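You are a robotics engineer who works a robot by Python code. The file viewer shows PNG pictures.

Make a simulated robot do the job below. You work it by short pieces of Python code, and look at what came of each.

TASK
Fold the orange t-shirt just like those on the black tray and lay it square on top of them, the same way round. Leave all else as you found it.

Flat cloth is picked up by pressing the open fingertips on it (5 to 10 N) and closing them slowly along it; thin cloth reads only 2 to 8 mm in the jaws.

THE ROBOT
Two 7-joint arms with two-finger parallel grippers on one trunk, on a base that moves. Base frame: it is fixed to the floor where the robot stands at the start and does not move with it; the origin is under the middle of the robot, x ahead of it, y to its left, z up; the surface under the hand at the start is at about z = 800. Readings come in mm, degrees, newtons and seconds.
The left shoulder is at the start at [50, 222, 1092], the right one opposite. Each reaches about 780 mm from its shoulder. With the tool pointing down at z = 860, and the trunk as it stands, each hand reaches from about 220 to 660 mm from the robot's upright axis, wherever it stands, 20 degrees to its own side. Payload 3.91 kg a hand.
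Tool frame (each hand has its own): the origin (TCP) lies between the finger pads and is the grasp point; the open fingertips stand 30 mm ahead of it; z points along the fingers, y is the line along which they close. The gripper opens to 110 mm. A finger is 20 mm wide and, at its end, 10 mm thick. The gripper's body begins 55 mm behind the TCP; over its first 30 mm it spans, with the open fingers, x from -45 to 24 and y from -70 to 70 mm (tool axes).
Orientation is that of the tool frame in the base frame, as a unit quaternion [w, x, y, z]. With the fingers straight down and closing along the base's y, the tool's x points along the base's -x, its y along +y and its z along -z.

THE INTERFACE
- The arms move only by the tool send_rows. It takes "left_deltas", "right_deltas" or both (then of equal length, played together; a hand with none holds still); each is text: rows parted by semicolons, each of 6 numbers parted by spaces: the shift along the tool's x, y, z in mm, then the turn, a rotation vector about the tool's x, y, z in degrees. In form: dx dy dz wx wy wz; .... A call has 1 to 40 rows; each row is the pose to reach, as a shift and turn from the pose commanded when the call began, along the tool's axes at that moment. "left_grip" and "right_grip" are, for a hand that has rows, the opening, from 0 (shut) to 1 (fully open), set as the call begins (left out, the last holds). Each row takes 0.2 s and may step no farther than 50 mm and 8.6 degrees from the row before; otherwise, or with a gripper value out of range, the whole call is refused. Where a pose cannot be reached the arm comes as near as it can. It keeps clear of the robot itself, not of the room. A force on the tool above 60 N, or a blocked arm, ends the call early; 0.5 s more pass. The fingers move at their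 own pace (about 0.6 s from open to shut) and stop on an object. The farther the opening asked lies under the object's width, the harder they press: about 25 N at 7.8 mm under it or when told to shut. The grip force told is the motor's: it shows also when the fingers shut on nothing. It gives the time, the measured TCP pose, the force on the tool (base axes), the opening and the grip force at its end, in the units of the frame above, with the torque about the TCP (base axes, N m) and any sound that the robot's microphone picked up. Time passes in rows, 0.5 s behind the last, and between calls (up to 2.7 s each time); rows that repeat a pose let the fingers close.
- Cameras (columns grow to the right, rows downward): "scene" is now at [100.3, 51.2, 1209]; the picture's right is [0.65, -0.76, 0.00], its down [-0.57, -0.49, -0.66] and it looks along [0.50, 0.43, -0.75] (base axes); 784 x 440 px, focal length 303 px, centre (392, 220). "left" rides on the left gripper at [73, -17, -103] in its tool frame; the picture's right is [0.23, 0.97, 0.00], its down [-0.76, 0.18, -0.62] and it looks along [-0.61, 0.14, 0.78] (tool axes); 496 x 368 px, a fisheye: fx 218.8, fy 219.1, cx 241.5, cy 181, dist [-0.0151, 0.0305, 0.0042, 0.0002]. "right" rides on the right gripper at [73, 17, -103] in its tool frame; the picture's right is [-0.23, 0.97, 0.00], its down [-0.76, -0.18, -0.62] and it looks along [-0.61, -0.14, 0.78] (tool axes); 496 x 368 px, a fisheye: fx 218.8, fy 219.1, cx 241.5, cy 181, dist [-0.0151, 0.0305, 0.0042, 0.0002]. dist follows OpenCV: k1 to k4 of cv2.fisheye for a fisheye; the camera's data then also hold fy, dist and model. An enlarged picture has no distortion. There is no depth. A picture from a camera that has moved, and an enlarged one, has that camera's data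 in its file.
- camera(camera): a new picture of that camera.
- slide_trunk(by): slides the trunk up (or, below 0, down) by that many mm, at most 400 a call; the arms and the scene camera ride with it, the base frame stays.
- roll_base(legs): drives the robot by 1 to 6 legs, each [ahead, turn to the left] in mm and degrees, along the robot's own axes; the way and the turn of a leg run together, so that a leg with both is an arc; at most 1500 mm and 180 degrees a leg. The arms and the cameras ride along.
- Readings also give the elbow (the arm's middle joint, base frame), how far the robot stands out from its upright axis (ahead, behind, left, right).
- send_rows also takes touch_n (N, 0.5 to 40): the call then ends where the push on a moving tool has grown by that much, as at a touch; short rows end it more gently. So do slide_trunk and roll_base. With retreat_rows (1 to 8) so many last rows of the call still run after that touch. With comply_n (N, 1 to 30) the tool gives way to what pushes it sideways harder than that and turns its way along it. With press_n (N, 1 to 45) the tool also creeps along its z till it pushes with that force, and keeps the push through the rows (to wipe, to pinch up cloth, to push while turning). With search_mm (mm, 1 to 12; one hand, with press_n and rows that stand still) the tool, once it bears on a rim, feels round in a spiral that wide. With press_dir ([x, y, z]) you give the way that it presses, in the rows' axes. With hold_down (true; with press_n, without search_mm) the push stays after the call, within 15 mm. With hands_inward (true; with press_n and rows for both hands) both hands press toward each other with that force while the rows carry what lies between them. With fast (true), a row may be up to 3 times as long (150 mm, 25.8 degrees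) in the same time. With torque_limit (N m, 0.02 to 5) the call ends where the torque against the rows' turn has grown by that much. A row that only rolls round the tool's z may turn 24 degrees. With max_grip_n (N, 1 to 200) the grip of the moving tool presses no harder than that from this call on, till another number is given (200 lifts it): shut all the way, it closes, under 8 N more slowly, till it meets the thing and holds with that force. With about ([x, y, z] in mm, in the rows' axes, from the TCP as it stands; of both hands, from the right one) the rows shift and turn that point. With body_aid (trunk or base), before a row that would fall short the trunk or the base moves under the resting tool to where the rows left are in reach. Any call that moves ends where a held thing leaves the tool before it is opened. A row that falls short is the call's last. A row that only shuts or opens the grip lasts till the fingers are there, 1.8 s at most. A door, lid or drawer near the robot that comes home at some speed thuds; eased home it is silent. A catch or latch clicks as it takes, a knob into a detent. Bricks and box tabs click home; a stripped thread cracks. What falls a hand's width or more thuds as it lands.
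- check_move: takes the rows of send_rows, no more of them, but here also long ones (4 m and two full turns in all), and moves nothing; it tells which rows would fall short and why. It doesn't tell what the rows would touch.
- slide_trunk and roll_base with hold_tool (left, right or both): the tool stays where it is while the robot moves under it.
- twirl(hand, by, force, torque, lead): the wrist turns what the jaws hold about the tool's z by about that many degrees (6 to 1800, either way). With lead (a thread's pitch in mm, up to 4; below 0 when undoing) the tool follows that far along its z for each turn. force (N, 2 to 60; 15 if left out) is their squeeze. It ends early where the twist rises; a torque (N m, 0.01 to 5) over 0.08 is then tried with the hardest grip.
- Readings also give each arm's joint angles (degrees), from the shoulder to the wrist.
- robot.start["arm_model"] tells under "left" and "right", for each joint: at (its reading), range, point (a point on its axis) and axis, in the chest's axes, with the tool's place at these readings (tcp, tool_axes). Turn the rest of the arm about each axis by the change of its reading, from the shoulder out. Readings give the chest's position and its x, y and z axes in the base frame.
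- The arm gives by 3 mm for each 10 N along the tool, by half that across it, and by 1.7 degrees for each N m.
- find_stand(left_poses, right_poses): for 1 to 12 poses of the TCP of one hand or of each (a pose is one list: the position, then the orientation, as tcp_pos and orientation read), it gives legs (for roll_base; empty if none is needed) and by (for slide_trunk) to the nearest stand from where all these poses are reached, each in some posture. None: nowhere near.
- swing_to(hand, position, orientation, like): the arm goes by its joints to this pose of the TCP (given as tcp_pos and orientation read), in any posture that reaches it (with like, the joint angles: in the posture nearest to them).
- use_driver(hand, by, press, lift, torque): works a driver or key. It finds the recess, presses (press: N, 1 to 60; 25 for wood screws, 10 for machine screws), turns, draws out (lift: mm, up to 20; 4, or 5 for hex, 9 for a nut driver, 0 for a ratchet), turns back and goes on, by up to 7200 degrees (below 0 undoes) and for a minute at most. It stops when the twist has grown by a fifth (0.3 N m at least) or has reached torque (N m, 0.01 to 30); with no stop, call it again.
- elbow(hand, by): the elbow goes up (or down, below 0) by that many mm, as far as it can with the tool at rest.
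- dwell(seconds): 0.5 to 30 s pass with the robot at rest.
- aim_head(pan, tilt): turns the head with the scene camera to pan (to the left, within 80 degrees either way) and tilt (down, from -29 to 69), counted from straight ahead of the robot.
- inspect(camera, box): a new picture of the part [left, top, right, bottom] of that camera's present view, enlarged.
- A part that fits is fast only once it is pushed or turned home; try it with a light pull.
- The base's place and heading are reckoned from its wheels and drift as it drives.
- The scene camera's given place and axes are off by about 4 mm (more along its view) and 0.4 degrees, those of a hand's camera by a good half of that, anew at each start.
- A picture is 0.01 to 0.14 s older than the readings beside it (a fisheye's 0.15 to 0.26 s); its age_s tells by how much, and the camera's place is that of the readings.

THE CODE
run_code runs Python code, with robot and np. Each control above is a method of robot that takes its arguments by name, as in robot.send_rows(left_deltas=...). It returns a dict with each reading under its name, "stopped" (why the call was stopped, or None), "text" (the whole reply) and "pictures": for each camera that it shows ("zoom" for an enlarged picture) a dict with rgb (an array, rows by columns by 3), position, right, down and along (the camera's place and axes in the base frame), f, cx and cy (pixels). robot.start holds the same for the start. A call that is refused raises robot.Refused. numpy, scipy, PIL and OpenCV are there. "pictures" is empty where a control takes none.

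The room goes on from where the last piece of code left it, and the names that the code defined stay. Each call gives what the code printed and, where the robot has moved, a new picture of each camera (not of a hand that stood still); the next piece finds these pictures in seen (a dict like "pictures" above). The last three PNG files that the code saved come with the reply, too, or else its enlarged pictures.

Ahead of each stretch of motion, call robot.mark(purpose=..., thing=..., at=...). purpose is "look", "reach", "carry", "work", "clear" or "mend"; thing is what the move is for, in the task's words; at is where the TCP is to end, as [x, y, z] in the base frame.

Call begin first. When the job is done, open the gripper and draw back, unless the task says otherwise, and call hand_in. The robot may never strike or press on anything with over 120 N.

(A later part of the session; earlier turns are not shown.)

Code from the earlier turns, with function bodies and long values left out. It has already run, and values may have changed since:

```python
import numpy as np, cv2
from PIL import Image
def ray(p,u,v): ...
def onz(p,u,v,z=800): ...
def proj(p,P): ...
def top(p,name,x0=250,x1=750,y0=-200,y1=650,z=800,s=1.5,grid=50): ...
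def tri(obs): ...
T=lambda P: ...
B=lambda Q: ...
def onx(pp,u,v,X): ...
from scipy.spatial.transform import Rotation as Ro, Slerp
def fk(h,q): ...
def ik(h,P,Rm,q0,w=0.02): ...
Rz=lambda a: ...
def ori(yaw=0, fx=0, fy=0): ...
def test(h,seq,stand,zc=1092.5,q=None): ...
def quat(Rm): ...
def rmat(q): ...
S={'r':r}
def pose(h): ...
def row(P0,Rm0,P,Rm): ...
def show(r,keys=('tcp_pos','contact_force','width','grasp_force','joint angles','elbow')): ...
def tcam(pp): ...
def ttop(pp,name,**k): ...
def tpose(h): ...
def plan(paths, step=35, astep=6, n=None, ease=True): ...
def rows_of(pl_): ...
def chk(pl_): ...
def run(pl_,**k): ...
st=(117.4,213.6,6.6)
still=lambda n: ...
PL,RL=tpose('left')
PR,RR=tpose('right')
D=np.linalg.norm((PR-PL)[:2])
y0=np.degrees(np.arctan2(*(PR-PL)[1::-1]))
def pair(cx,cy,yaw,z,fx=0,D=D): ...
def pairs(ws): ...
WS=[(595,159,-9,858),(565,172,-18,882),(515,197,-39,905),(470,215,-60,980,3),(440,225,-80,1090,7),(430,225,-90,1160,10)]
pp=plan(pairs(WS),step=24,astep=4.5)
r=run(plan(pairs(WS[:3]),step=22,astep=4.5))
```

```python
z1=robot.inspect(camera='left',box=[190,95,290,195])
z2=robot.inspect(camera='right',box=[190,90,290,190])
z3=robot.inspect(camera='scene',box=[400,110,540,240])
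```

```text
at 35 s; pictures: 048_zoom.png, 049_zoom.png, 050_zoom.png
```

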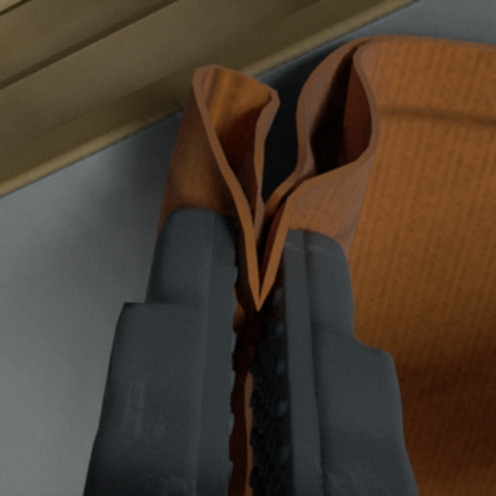

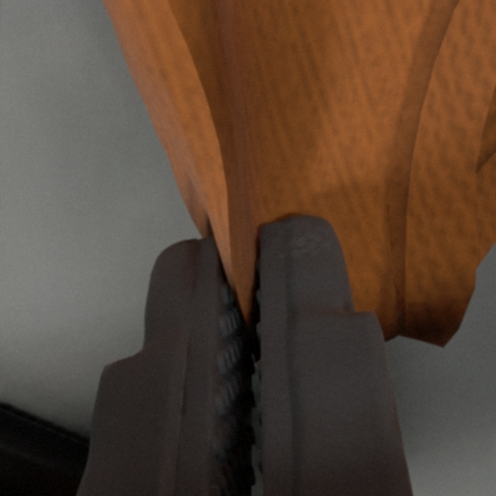

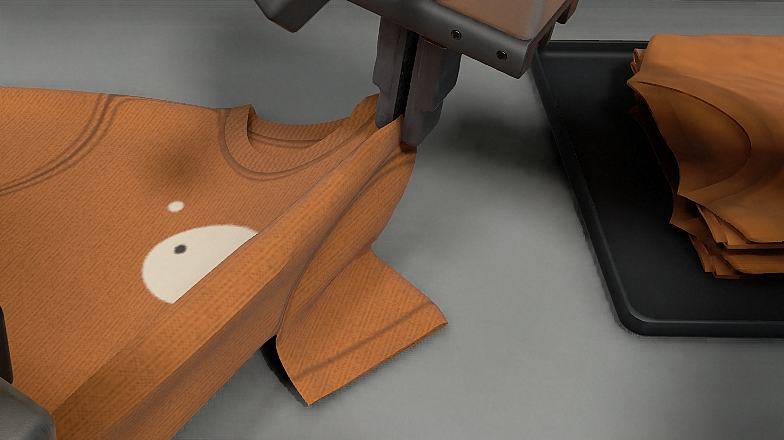

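```python
r=run(plan(pairs(WS[3:]),step=24,astep=4.5))
```

```text
stopped: None t 38.5 base [85.2, 228.3, 14.9] chest [83.8, 230.0, 1092.0]
left T [ 429.5  387.7 1160.3] F [0.9, 0.0, -0.4] w 5.3 g 3.0 q [ 130.   41.  -83.  111.  122. -104.  -21.] elb [ 300.  641. 1246.]
right T [ 431.1   62.9 1160.8] F [2.0, -0.2, 0.3] w 4.1 g 3.6 q [147.  43. -99. 117. -53. 109. -11.] elb [ 339. -174. 1283.]
["left joints allow a turn about the tool's z of: [150.0, -210.0]", "right joints allow a turn about the tool's z of: [190.0, -160.0]", 'stops so far: 1']
at 39 s; pictures: scene, right, left
```

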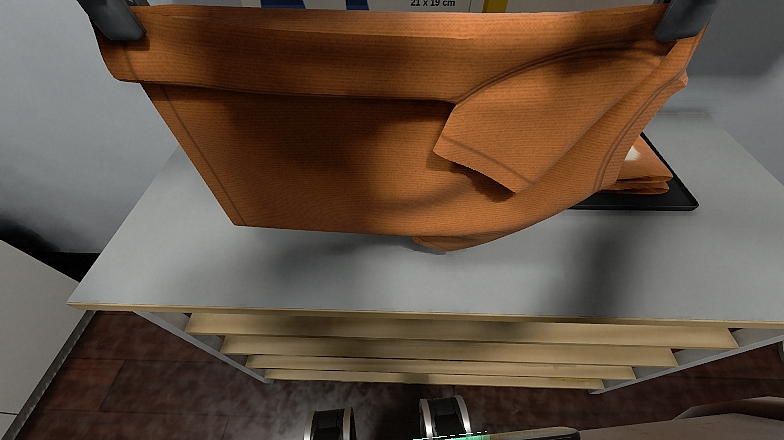

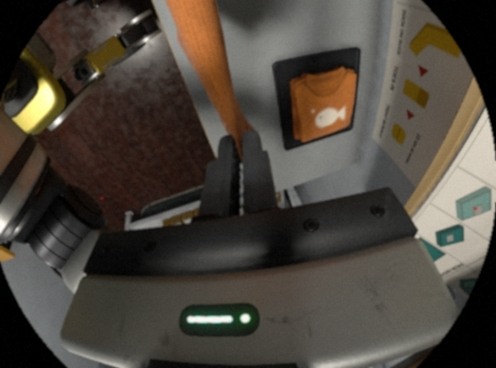

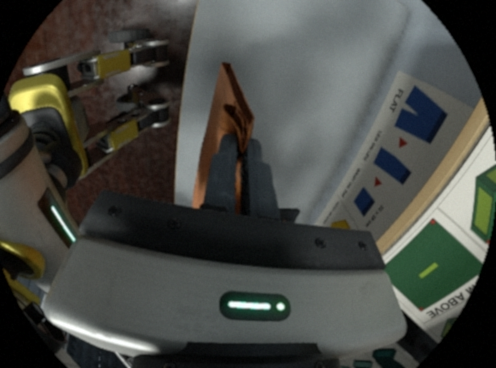

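```python
pr4=seen['right'];pl4=seen['left']
zz=robot.inspect(camera='right',box=[380,60,496,240])['pictures']['zoom']
zz2=robot.inspect(camera='right',box=[265,35,375,160])['pictures']['zoom']
for z in (1150,1170): print([T(onz(pr4,u,v,z)).round() for u,v in [(440,165),(465,110)]],[T(onz(pl4,u,v,z)).round() for u,v in [(430,175),(470,125)]])
def clear(pl_,stand,X=665,Zs=1145):
    Rb=Rz(stand[2]);o=np.array([stand[0],stand[1],S['r']['chest position'][2]]);res={}
    dist=lambda P:np.hypot(max(X-P[0],0),max(Zs-P[2],0))
    for h,seq in pl_.items():
        q=np.array(S['r'][h+'_joint angles']);m=[]
        for P,Rm in seq:
            q,e=ik(h,Rb.T@(P-o),Rb.T@Rm,q);pts=[Rb@x+o for x in fk(h,q)[2]]
            d=[dist(pts[5])-58]+[dist(pts[3]+(pts[5]-pts[3])*t)-50 for t in (0,.3,.6)]
            d+=[dist(P+Rm@np.array([x,y,z])) for x in (-45,24) for y in (-72,72) for z in (-55,-110)]+[dist(P+Rm@np.array([73,-17 if h=='left' else 17,-110]))-35,dist(P+Rm@np.array([0,0,30]))-15]
            m.append(round(min(d)))
        res[h]=m
    return res
WS2=[(490,225,-90,1118,17),(560,225,-90,1040,25),(622,225,-90,968,28),(695,225,-90,893,24),(752,225,-90,843,15)]
pp=plan(pairs(WS2),step=20,astep=4);chk(pp);print(clear(pp,st))
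```

```text
[array([ 708.,  -65., 1150.]), array([ 692.,   35., 1150.])] [array([ 656.,  398., 1150.]), array([ 674.,  472., 1150.])]
[array([ 651.,  -20., 1170.]), array([ 639.,   60., 1170.])] [array([ 607.,  410., 1170.]), array([ 622.,  470., 1170.])]
28 rows: every row is in reach
{'left': [164, 155, 145, 135, 126, 116, 107, 97, 88, 78, 70, 65, 65, 59, 54, 54, 59, 54, 45, 38, 34, 33, 33, 35, 40, 47, 54, 60], 'right': [163, 154, 144, 135, 125, 116, 106, 97, 87, 78, 71, 67, 63, 60, 56, 54, 56, 58, 49, 43, 39, 39, 39, 41, 45, 52, 51, 52]}
at 41 s; pictures: scene, 053_zoom.png, 054_zoom.png
```

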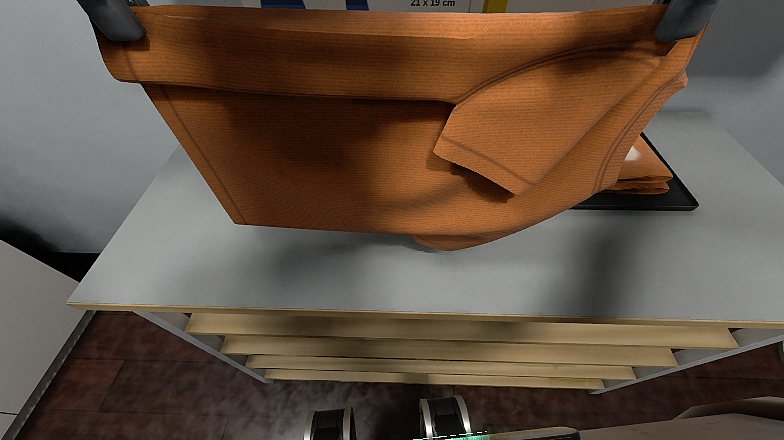

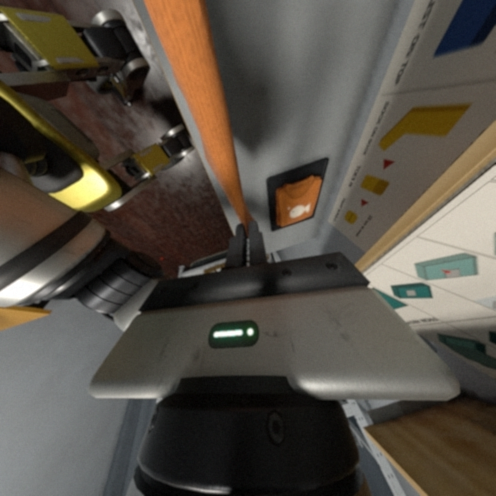

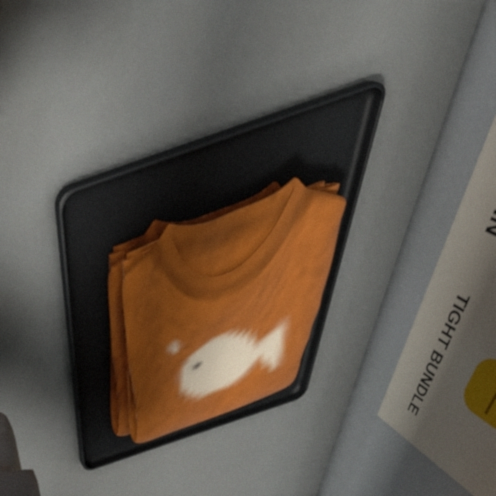

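```python
robot.mark(purpose='work',thing='orange t-shirt, lay face down with first side folded',at=B([752,62,843]).tolist())
r=run(pp)
```

```text
stopped: None t 46.6 base [85.2, 228.3, 14.9] chest [83.6, 230.1, 1092.3]
left T [751.3 388.  841.4] F [-0.4, 0.4, 1.1] w 5.3 g 2.4 q [ 86.   6. -98.  37.  88. -68. -64.] elb [ 434.  487. 1066.]
right T [750.7  61.6 841.9] F [0.1, 0.1, 3.1] w 4.4 g 3.1 q [  95.   23. -117.   62.  -95.   68.  -39.] elb [ 481.  -66. 1109.]
["left joints allow a turn about the tool's z of: [100.0, -230.0]", "right joints allow a turn about the tool's z of: [210.0, -130.0]", 'stops so far: 1']
at 47 s; pictures: scene, right, left
```

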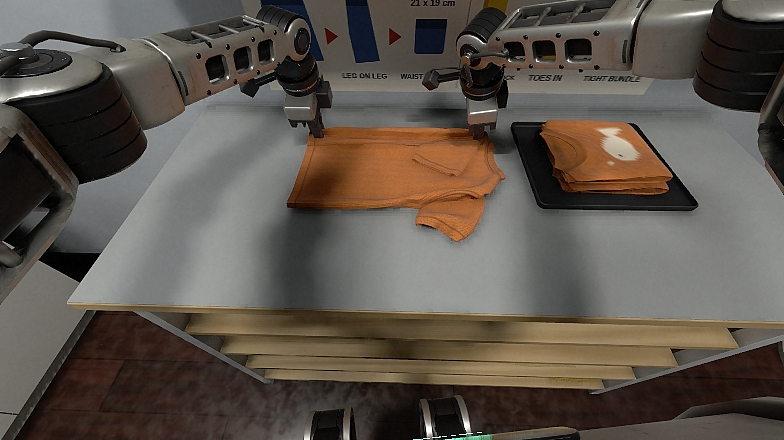

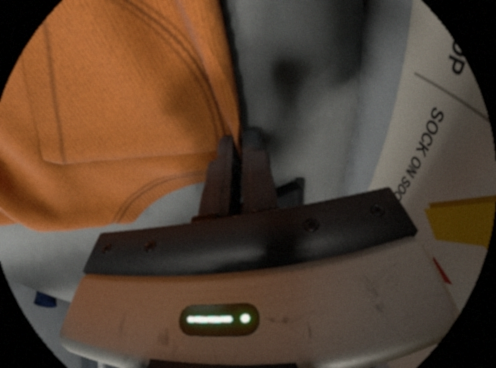

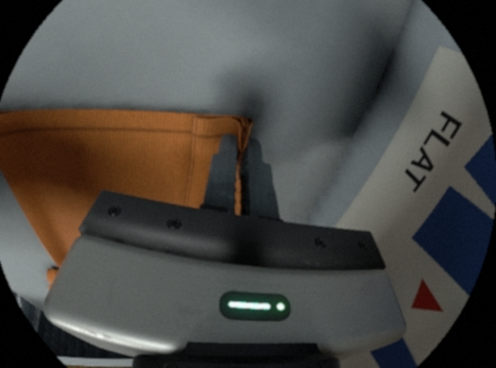

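```python
zA=robot.inspect(camera='scene',box=[275,105,525,255])['pictures']['zoom']
zB=robot.inspect(camera='scene',box=[390,120,520,250])['pictures']['zoom']
Image.fromarray(zB['rgb']).save('zB.png')
ttop(zA,'tA.png',x0=420,x1=840,y0=-40,y1=450,z=804,s=2.1)
```

```text
at 47 s; pictures: zB.png, tA.png
```

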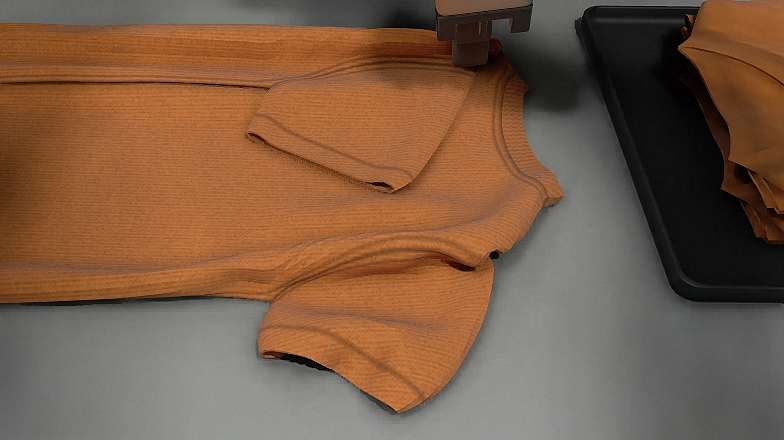

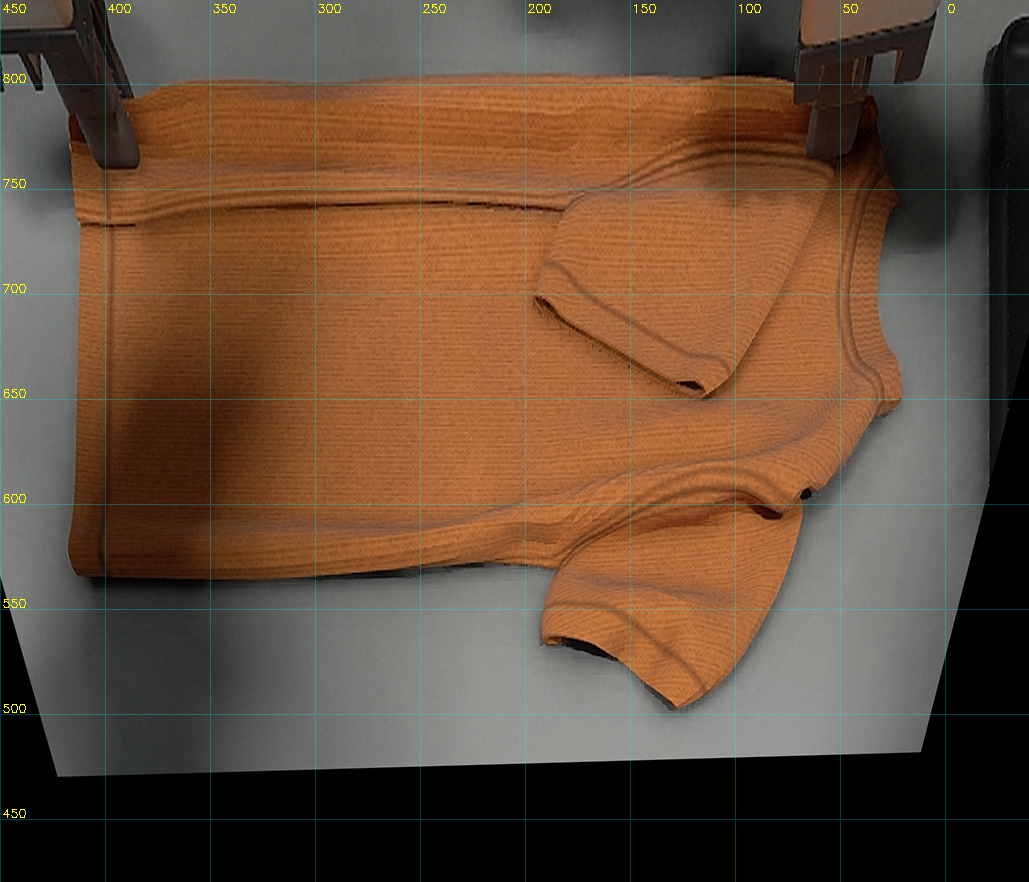

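```python
z1=robot.inspect(camera='scene',box=[275,165,365,225])['pictures']['zoom']
z2=robot.inspect(camera='left',box=[0,80,70,170])['pictures']['zoom']
z3=robot.inspect(camera='scene',box=[400,175,510,245])['pictures']['zoom']
```

```text
at 47 s; pictures: 061_zoom.png, 062_zoom.png, 063_zoom.png
```

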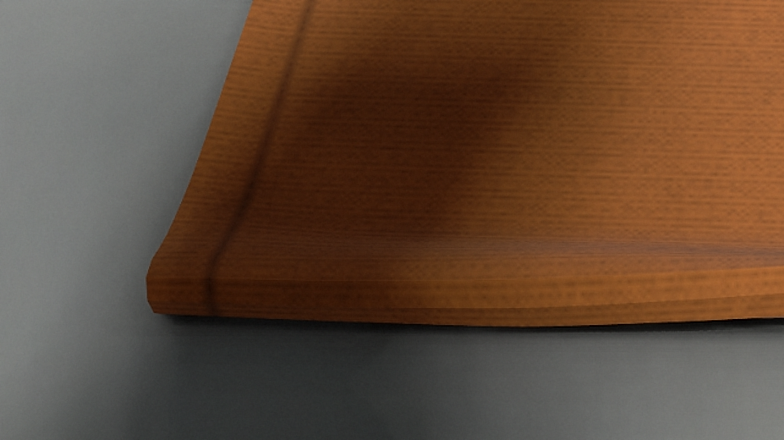

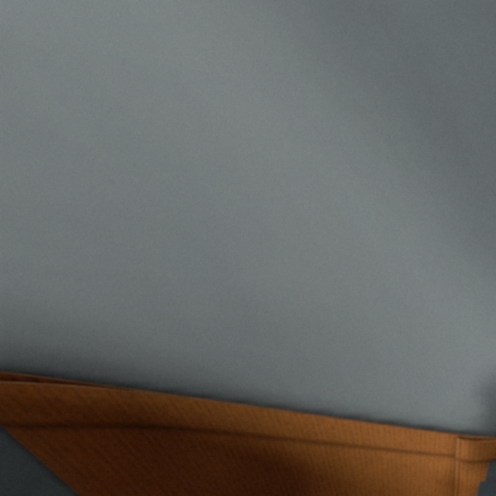

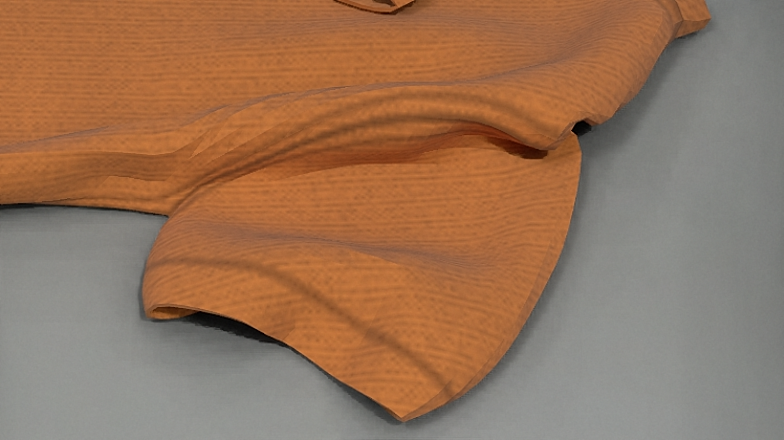

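```python
pp=plan(pairs([(784,225,-90,841,24)]),step=8,astep=2.5);t=chk(pp);print(clear(pp,st))
if 'every row' in t:
    robot.mark(purpose='work',thing='orange t-shirt, draw it flat',at=B([784,62,841]).tolist())
    r=run(pp)
    zA=robot.inspect(camera='scene',box=[275,105,525,255])['pictures']['zoom']
    ttop(zA,'tA.png',x0=420,x1=860,y0=-40,y1=450,z=804,s=2.1)
```

```text
6 rows: every row is in reach
{'left': [63, 65, 67, 69, 71, 72], 'right': [54, 55, 56, 57, 58, 59]}
stopped: None t 48.4 base [85.3, 228.3, 14.9] chest [83.8, 230.1, 1092.2]
left T [783.8 389.  841.2] F [-1.8, 0.0, -0.5] w 5.3 g 2.5 q [ 84.   4. -98.  32.  84. -59. -65.] elb [ 435.  475. 1059.]
right T [784.6  61.6 841.2] F [-0.1, -1.7, 1.9] w 4.4 g 3.3 q [  94.   22. -118.   58. -101.   61.  -36.] elb [ 484.  -58. 1103.]
["left joints allow a turn about the tool's z of: [100.0, -230.0]", "right joints allow a turn about the tool's z of: [210.0, -130.0]", 'stops so far: 1']
at 48 s; pictures: scene, right, left, tA.png
```

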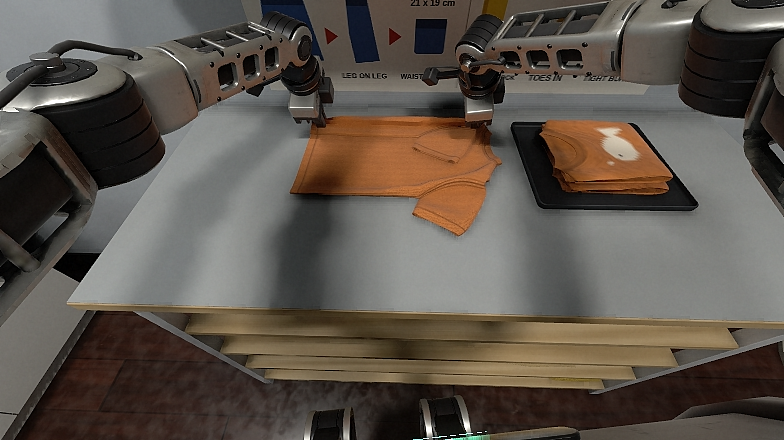

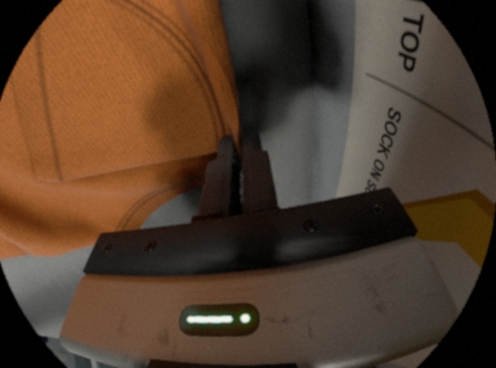

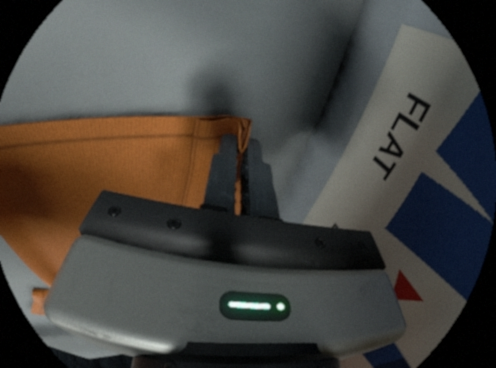

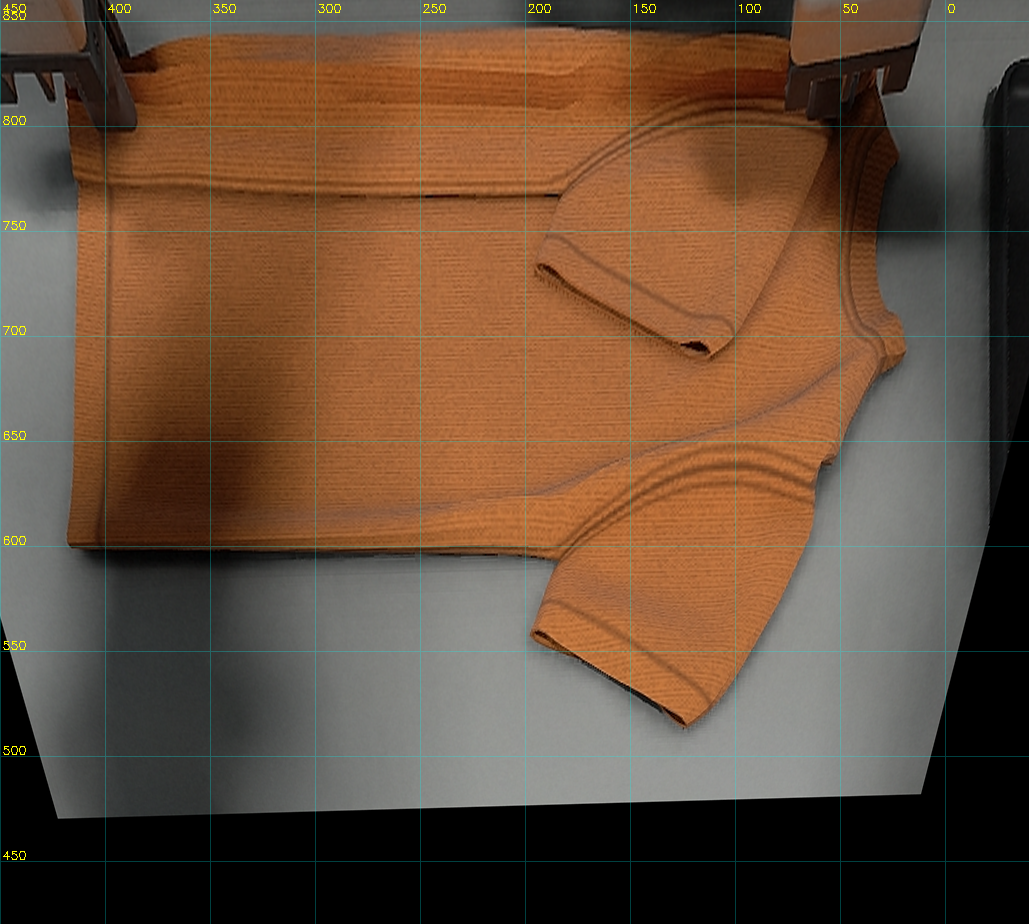

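```python
z1=robot.inspect(camera='scene',box=[280,160,370,212])['pictures']['zoom']
z3=robot.inspect(camera='scene',box=[395,140,515,245])['pictures']['zoom']
z2=robot.inspect(camera='left',box=[170,90,280,180])['pictures']['zoom']
```

```text
at 48 s; pictures: 068_zoom.png, 069_zoom.png, 070_zoom.png
```

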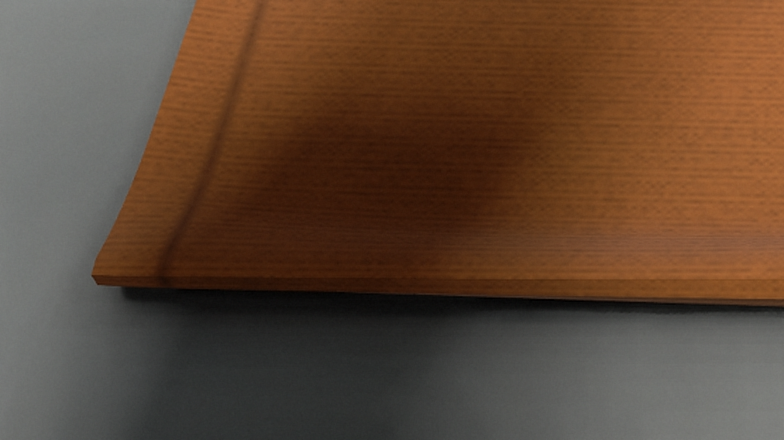

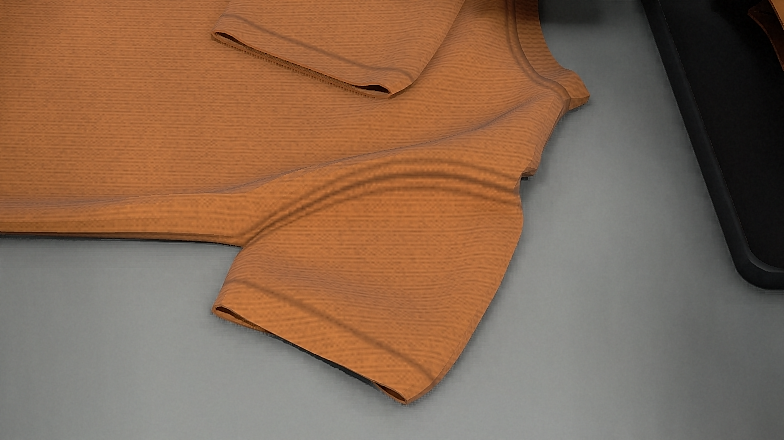

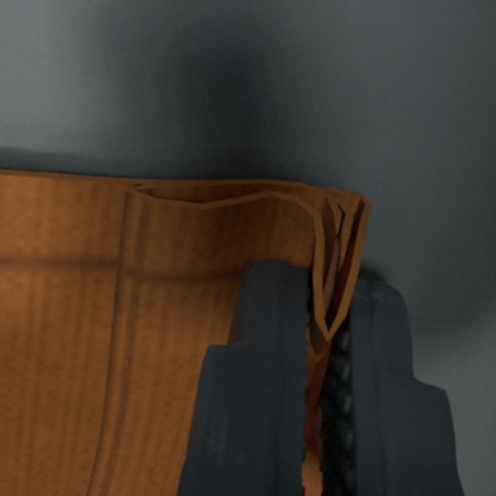

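```python
PL,RL2=tpose('left');PR,RR2=tpose('right')
robot.mark(purpose='clear',thing='orange t-shirt, first fold',at=B([700,100,900]).tolist())
r=robot.send_rows(left_deltas=still(2),right_deltas=still(2),left_grip=0.25,right_grip=0.25,max_grip_n=200);show(r)
pp=plan({'left':[(PL+[0,0,28],RL2),((735,392,900),ori(-90,20)),((640,400,905),ori(-90,5))],
         'right':[(PR+[0,0,28],RR2),((735,70,900),ori(-90,20,-8)),((620,90,905),ori(-90,5))]},step=25)
t=chk(pp);print(clear(pp,st))
if 'every row' in t: r=run(pp)
zA=robot.inspect(camera='scene',box=[275,105,525,255])['pictures']['zoom']
ttop(zA,'tA.png',x0=420,x1=860,y0=-40,y1=450,z=804,s=2.1)
```

```text
stopped: None t 49.1 base [85.3, 228.3, 14.9] chest [83.7, 230.1, 1092.3]
left T [784.2 389.3 841.7] F [-1.0, 0.3, 1.1] w 27.1 g 0.1 q [ 84.   4. -97.  32.  84. -59. -65.] elb [ 435.  475. 1059.]
right T [784.8  61.5 841.9] F [1.2, -2.3, 2.8] w 26.9 g 0.1 q [  94.   22. -118.   58. -101.   61.  -36.] elb [ 483.  -59. 1103.]
["left joints allow a turn about the tool's z of: [100.0, -230.0]", "right joints allow a turn about the tool's z of: [210.0, -130.0]", 'stops so far: 1']
10 rows: every row is in reach
{'left': [53, 38, 23, 11, 5, 2, 1, 2, 4, 7], 'right': [46, 36, 27, 13, 7, 3, 4, 9, 15, 22]}
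stopped: None t 52.5 base [85.3, 228.3, 14.9] chest [83.9, 230.1, 1092.0]
left T [640.5 400.3 905.2] F [1.3, 0.6, -0.7] w 27.4 g 0.0 q [  96.   25. -100.   76.   94.  -81.  -46.] elb [ 402.  582. 1120.]
right T [620.4  90.6 905. ] F [0.9, -1.8, 1.9] w 27.4 g 0.1 q [ 106.   39. -112.   96.  -83.   75.  -29.] elb [ 445. -143. 1154.]
["left joints allow a turn about the tool's z of: [120.0, -220.0]", "right joints allow a turn about the tool's z of: [210.0, -140.0]", 'stops so far: 1']
at 52 s; pictures: scene, right, left, tA.png
```

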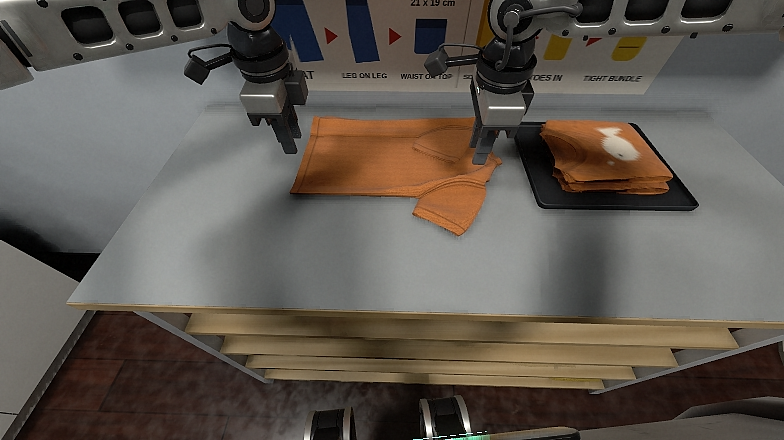

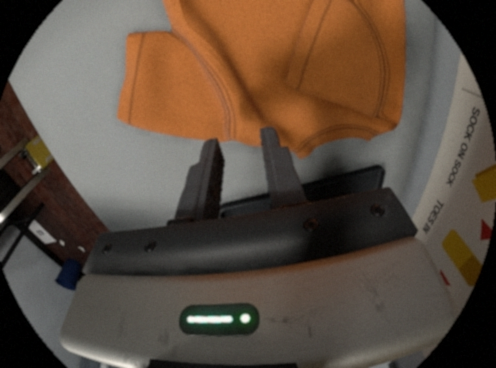

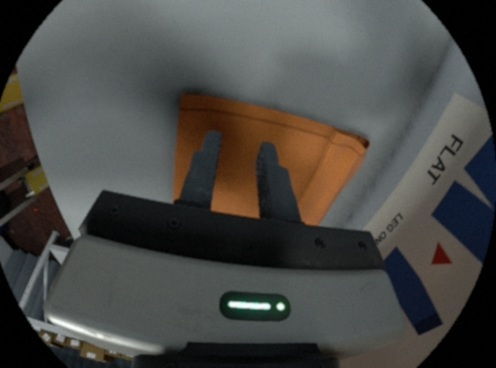

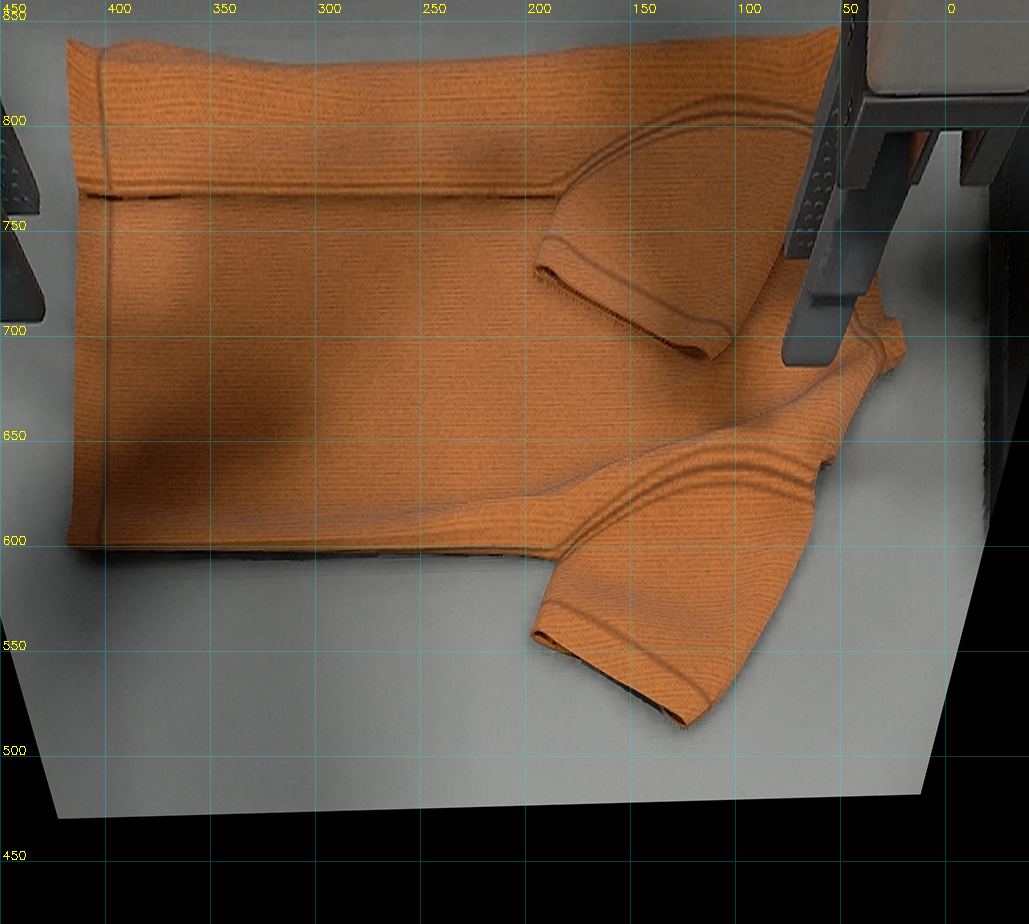

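```python
pl5=seen['left'];pr5=seen['right'];ps5=seen['scene']
z1=robot.inspect(camera='left',box=[300,100,390,190])['pictures']['zoom']
z2=robot.inspect(camera='left',box=[160,70,230,140])['pictures']['zoom']
Image.fromarray(np.hstack([z1['rgb'],z2['rgb']])).save('h.png')
ttop(pr5,'tR.png',x0=480,x1=860,y0=-20,y1=260,z=804,s=2.5)
ttop(pl5,'tL.png',x0=540,x1=860,y0=250,y1=470,z=804,s=2.5)
```

```text
at 52 s; pictures: h.png, tR.png, tL.png
```

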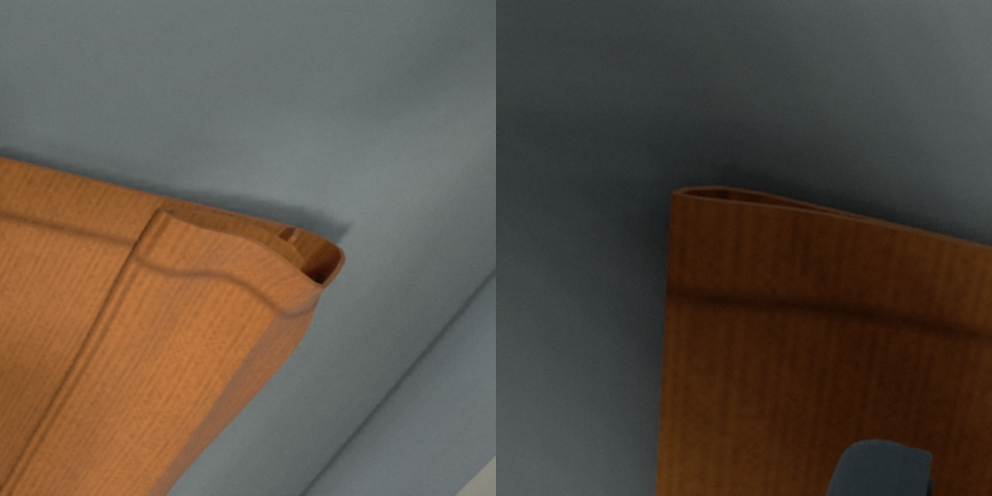

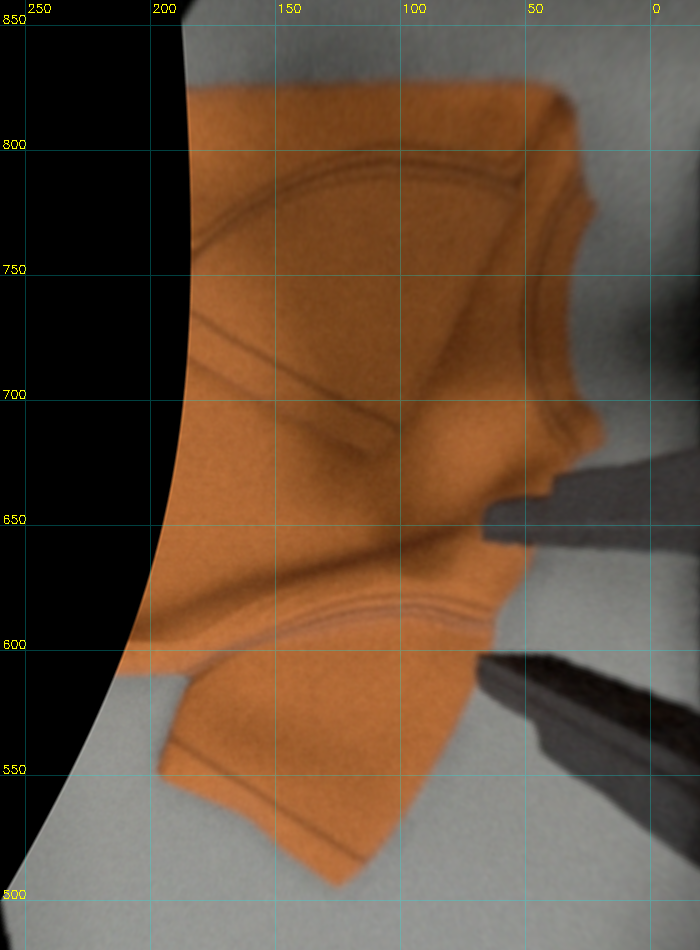

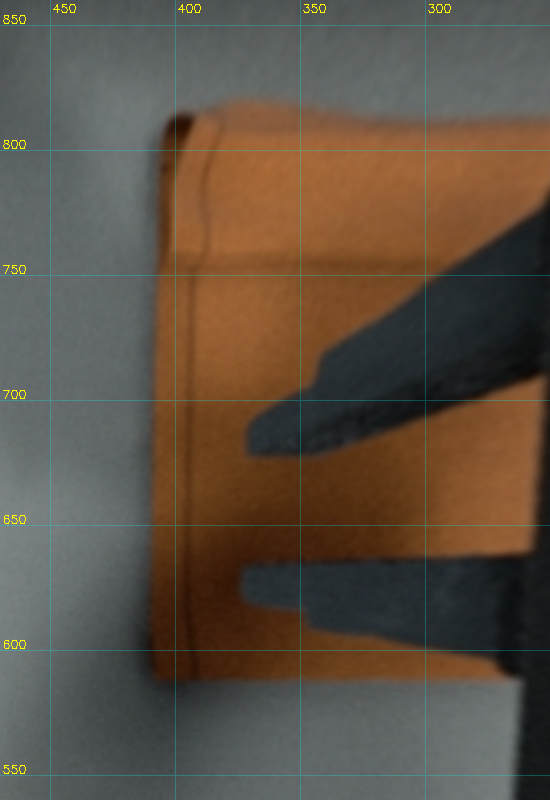

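```python
pp=plan({'left':[((603,394,860),ori(-90,3)),((599,393,838),ori(-90,3))],
         'right':[((540,122,862),ori(-90,0)),((533,126,838),ori(-90,0))]},step=22)
t=chk(pp);cl=clear(pp,st);print(cl)
if 'every row' in t:
    robot.mark(purpose='reach',thing='orange t-shirt, near sleeve and hem corner',at=B([533,126,832]).tolist())
    r=run(pp,left_grip=0.31,right_grip=0.33)
    z1=robot.inspect(camera='left',box=[180,85,300,205])['pictures']['zoom']
    z2=robot.inspect(camera='right',box=[180,75,300,195])['pictures']['zoom']
    Image.fromarray(np.hstack([z1['rgb'],z2['rgb']])).save('h.png')
```

```text
7 rows: every row is in reach
{'left': [13, 22, 33, 46, 58, 69, 82], 'right': [35, 50, 66, 82, 95, 106, 118]}
stopped: None t 54.4 base [85.3, 228.3, 14.9] chest [83.8, 230.0, 1092.5]
left T [598.5 392.5 836.9] F [-0.5, 0.1, -0.5] w 34.3 g 0.0 q [  91.   29. -104.   86.   89.  -74.  -39.] elb [ 395.  598. 1092.]
right T [532.6 126.2 837.4] F [1.6, -0.9, 1.9] w 36.3 g 0.1 q [ 101.   36. -116.  110.  -88.   69.  -12.] elb [ 456. -131. 1132.]
["left joints allow a turn about the tool's z of: [130.0, -210.0]", "right joints allow a turn about the tool's z of: [180.0, -160.0]", 'stops so far: 1']
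at 54 s; pictures: scene, right, left, h.png
```

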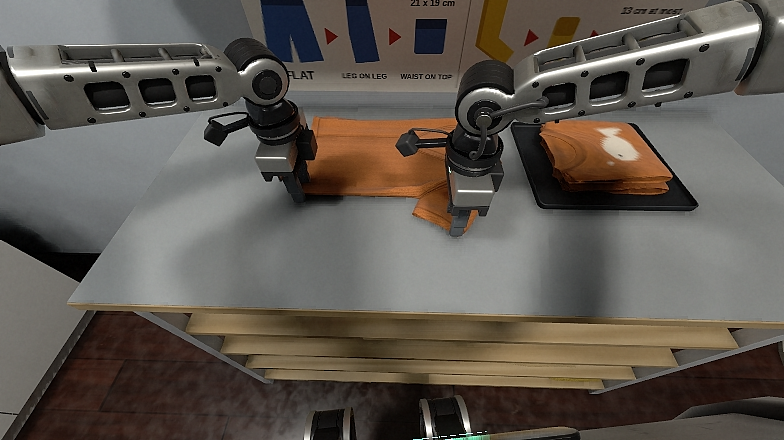

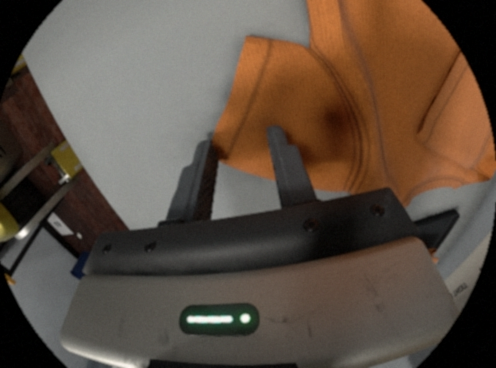

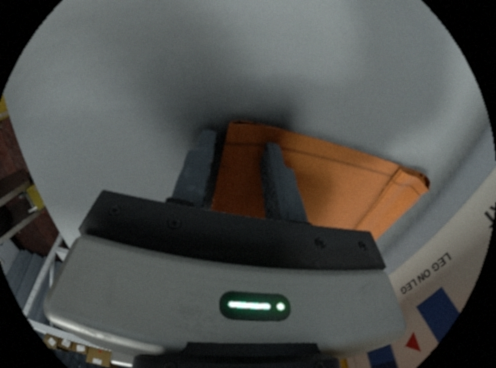

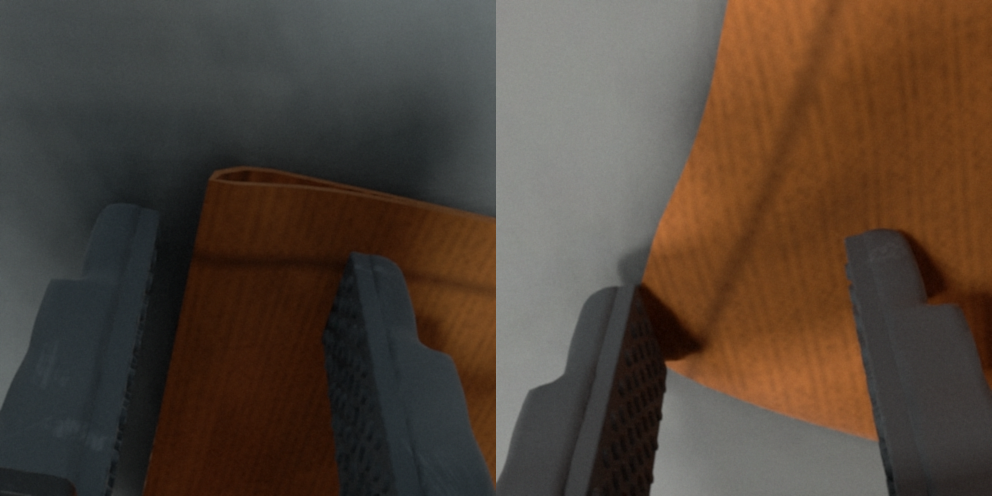

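```python
robot.mark(purpose='work',thing='orange t-shirt, pinch sleeve tip and hem corner',at=B([537,126,832]).tolist())
PR,RR2=tpose('right');PL,RL2=tpose('left')
rr=row(PR,RR2,PR+[4,0,0],RR2)
r=robot.send_rows(left_deltas=still(8),right_deltas=';'.join([rr]*8),press_n=8);show(r)
r=robot.send_rows(left_deltas=still(6),right_deltas=still(6),press_n=8,left_grip=0,right_grip=0,max_grip_n=25);show(r)
z1=robot.inspect(camera='left',box=[180,85,300,205])['pictures']['zoom']
z2=robot.inspect(camera='right',box=[180,75,300,195])['pictures']['zoom']
Image.fromarray(np.hstack([z1['rgb'],z2['rgb']])).save('h.png')
```

```text
stopped: None t 56.1 base [85.3, 228.3, 14.9] chest [83.0, 229.9, 1092.6]
left T [598.8 392.5 831.5] F [-1.3, 1.0, 7.4] w 34.3 g 0.0 q [  90.   28. -104.   86.   89.  -74.  -39.] elb [ 395.  597. 1088.]
right T [536.3 126.3 832.3] F [1.5, -1.8, 8.1] w 36.3 g 0.0 q [ 100.   36. -116.  108.  -88.   68.  -13.] elb [ 457. -129. 1129.]
["left joints allow a turn about the tool's z of: [130.0, -210.0]", "right joints allow a turn about the tool's z of: [180.0, -150.0]", 'stops so far: 1']
stopped: None t 58.5 base [85.3, 228.3, 14.9] chest [83.1, 230.0, 1092.6]
left T [601.  392.  831.8] F [1.9, 1.5, 9.5] w 2.5 g 25.1 q [  90.   28. -104.   86.   88.  -74.  -39.] elb [ 395.  596. 1088.]
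right T [536.1 126.4 832.4] F [0.8, 1.0, 7.0] w 3.0 g 24.4 q [ 100.   36. -116.  109.  -88.   68.  -13.] elb [ 457. -130. 1128.]
["left joints allow a turn about the tool's z of: [130.0, -210.0]", "right joints allow a turn about the tool's z of: [180.0, -150.0]", 'stops so far: 1']
at 59 s; pictures: scene, right, left, h.png
```

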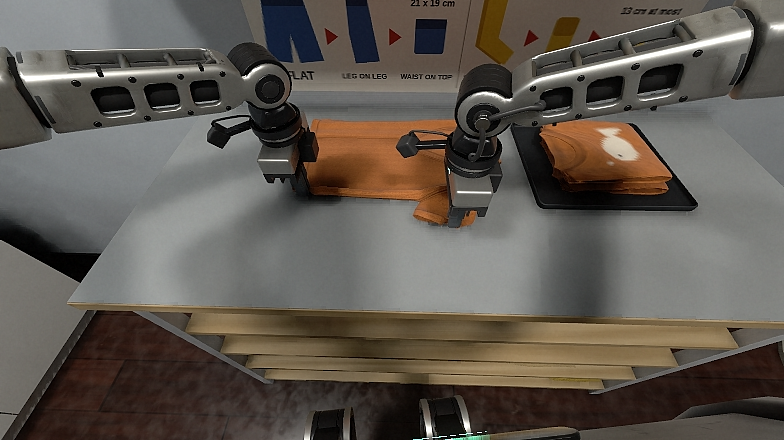

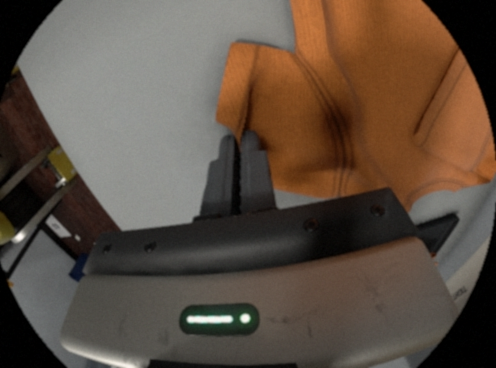

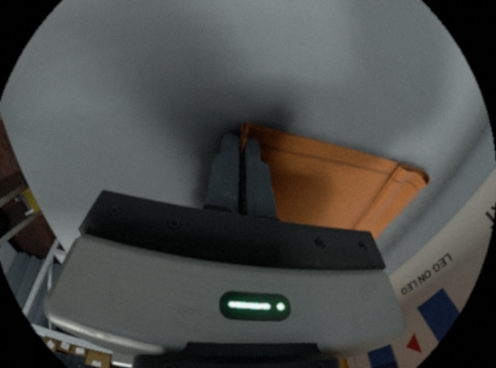

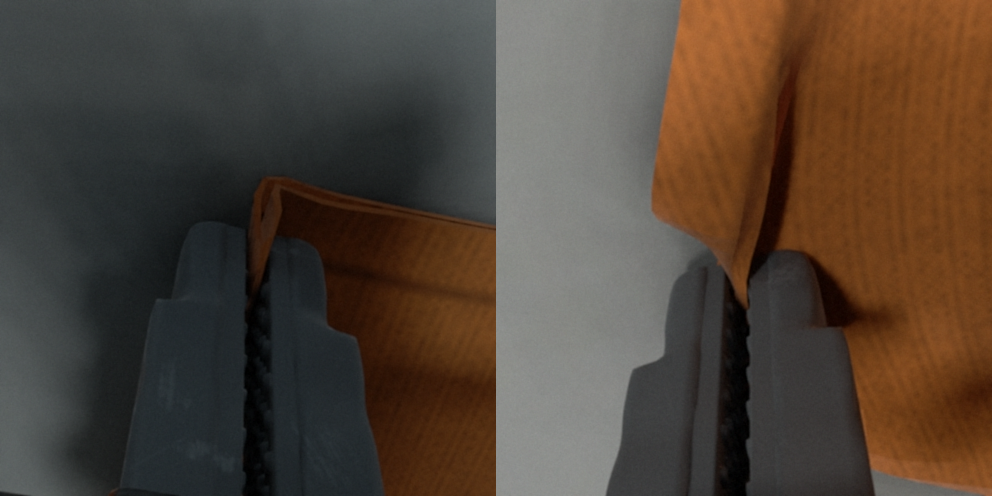

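```python
ttop(seen['right'],'tR.png',x0=480,x1=860,y0=-20,y1=260,z=804,s=2.5)
ttop(seen['left'],'tL.png',x0=540,x1=860,y0=250,y1=470,z=803,s=2.5)
zA=robot.inspect(camera='scene',box=[275,105,525,255])['pictures']['zoom']
ttop(zA,'tA.png',x0=420,x1=860,y0=-40,y1=450,z=804,s=2.1)
```

```text
at 59 s; pictures: tR.png, tL.png, tA.png
```

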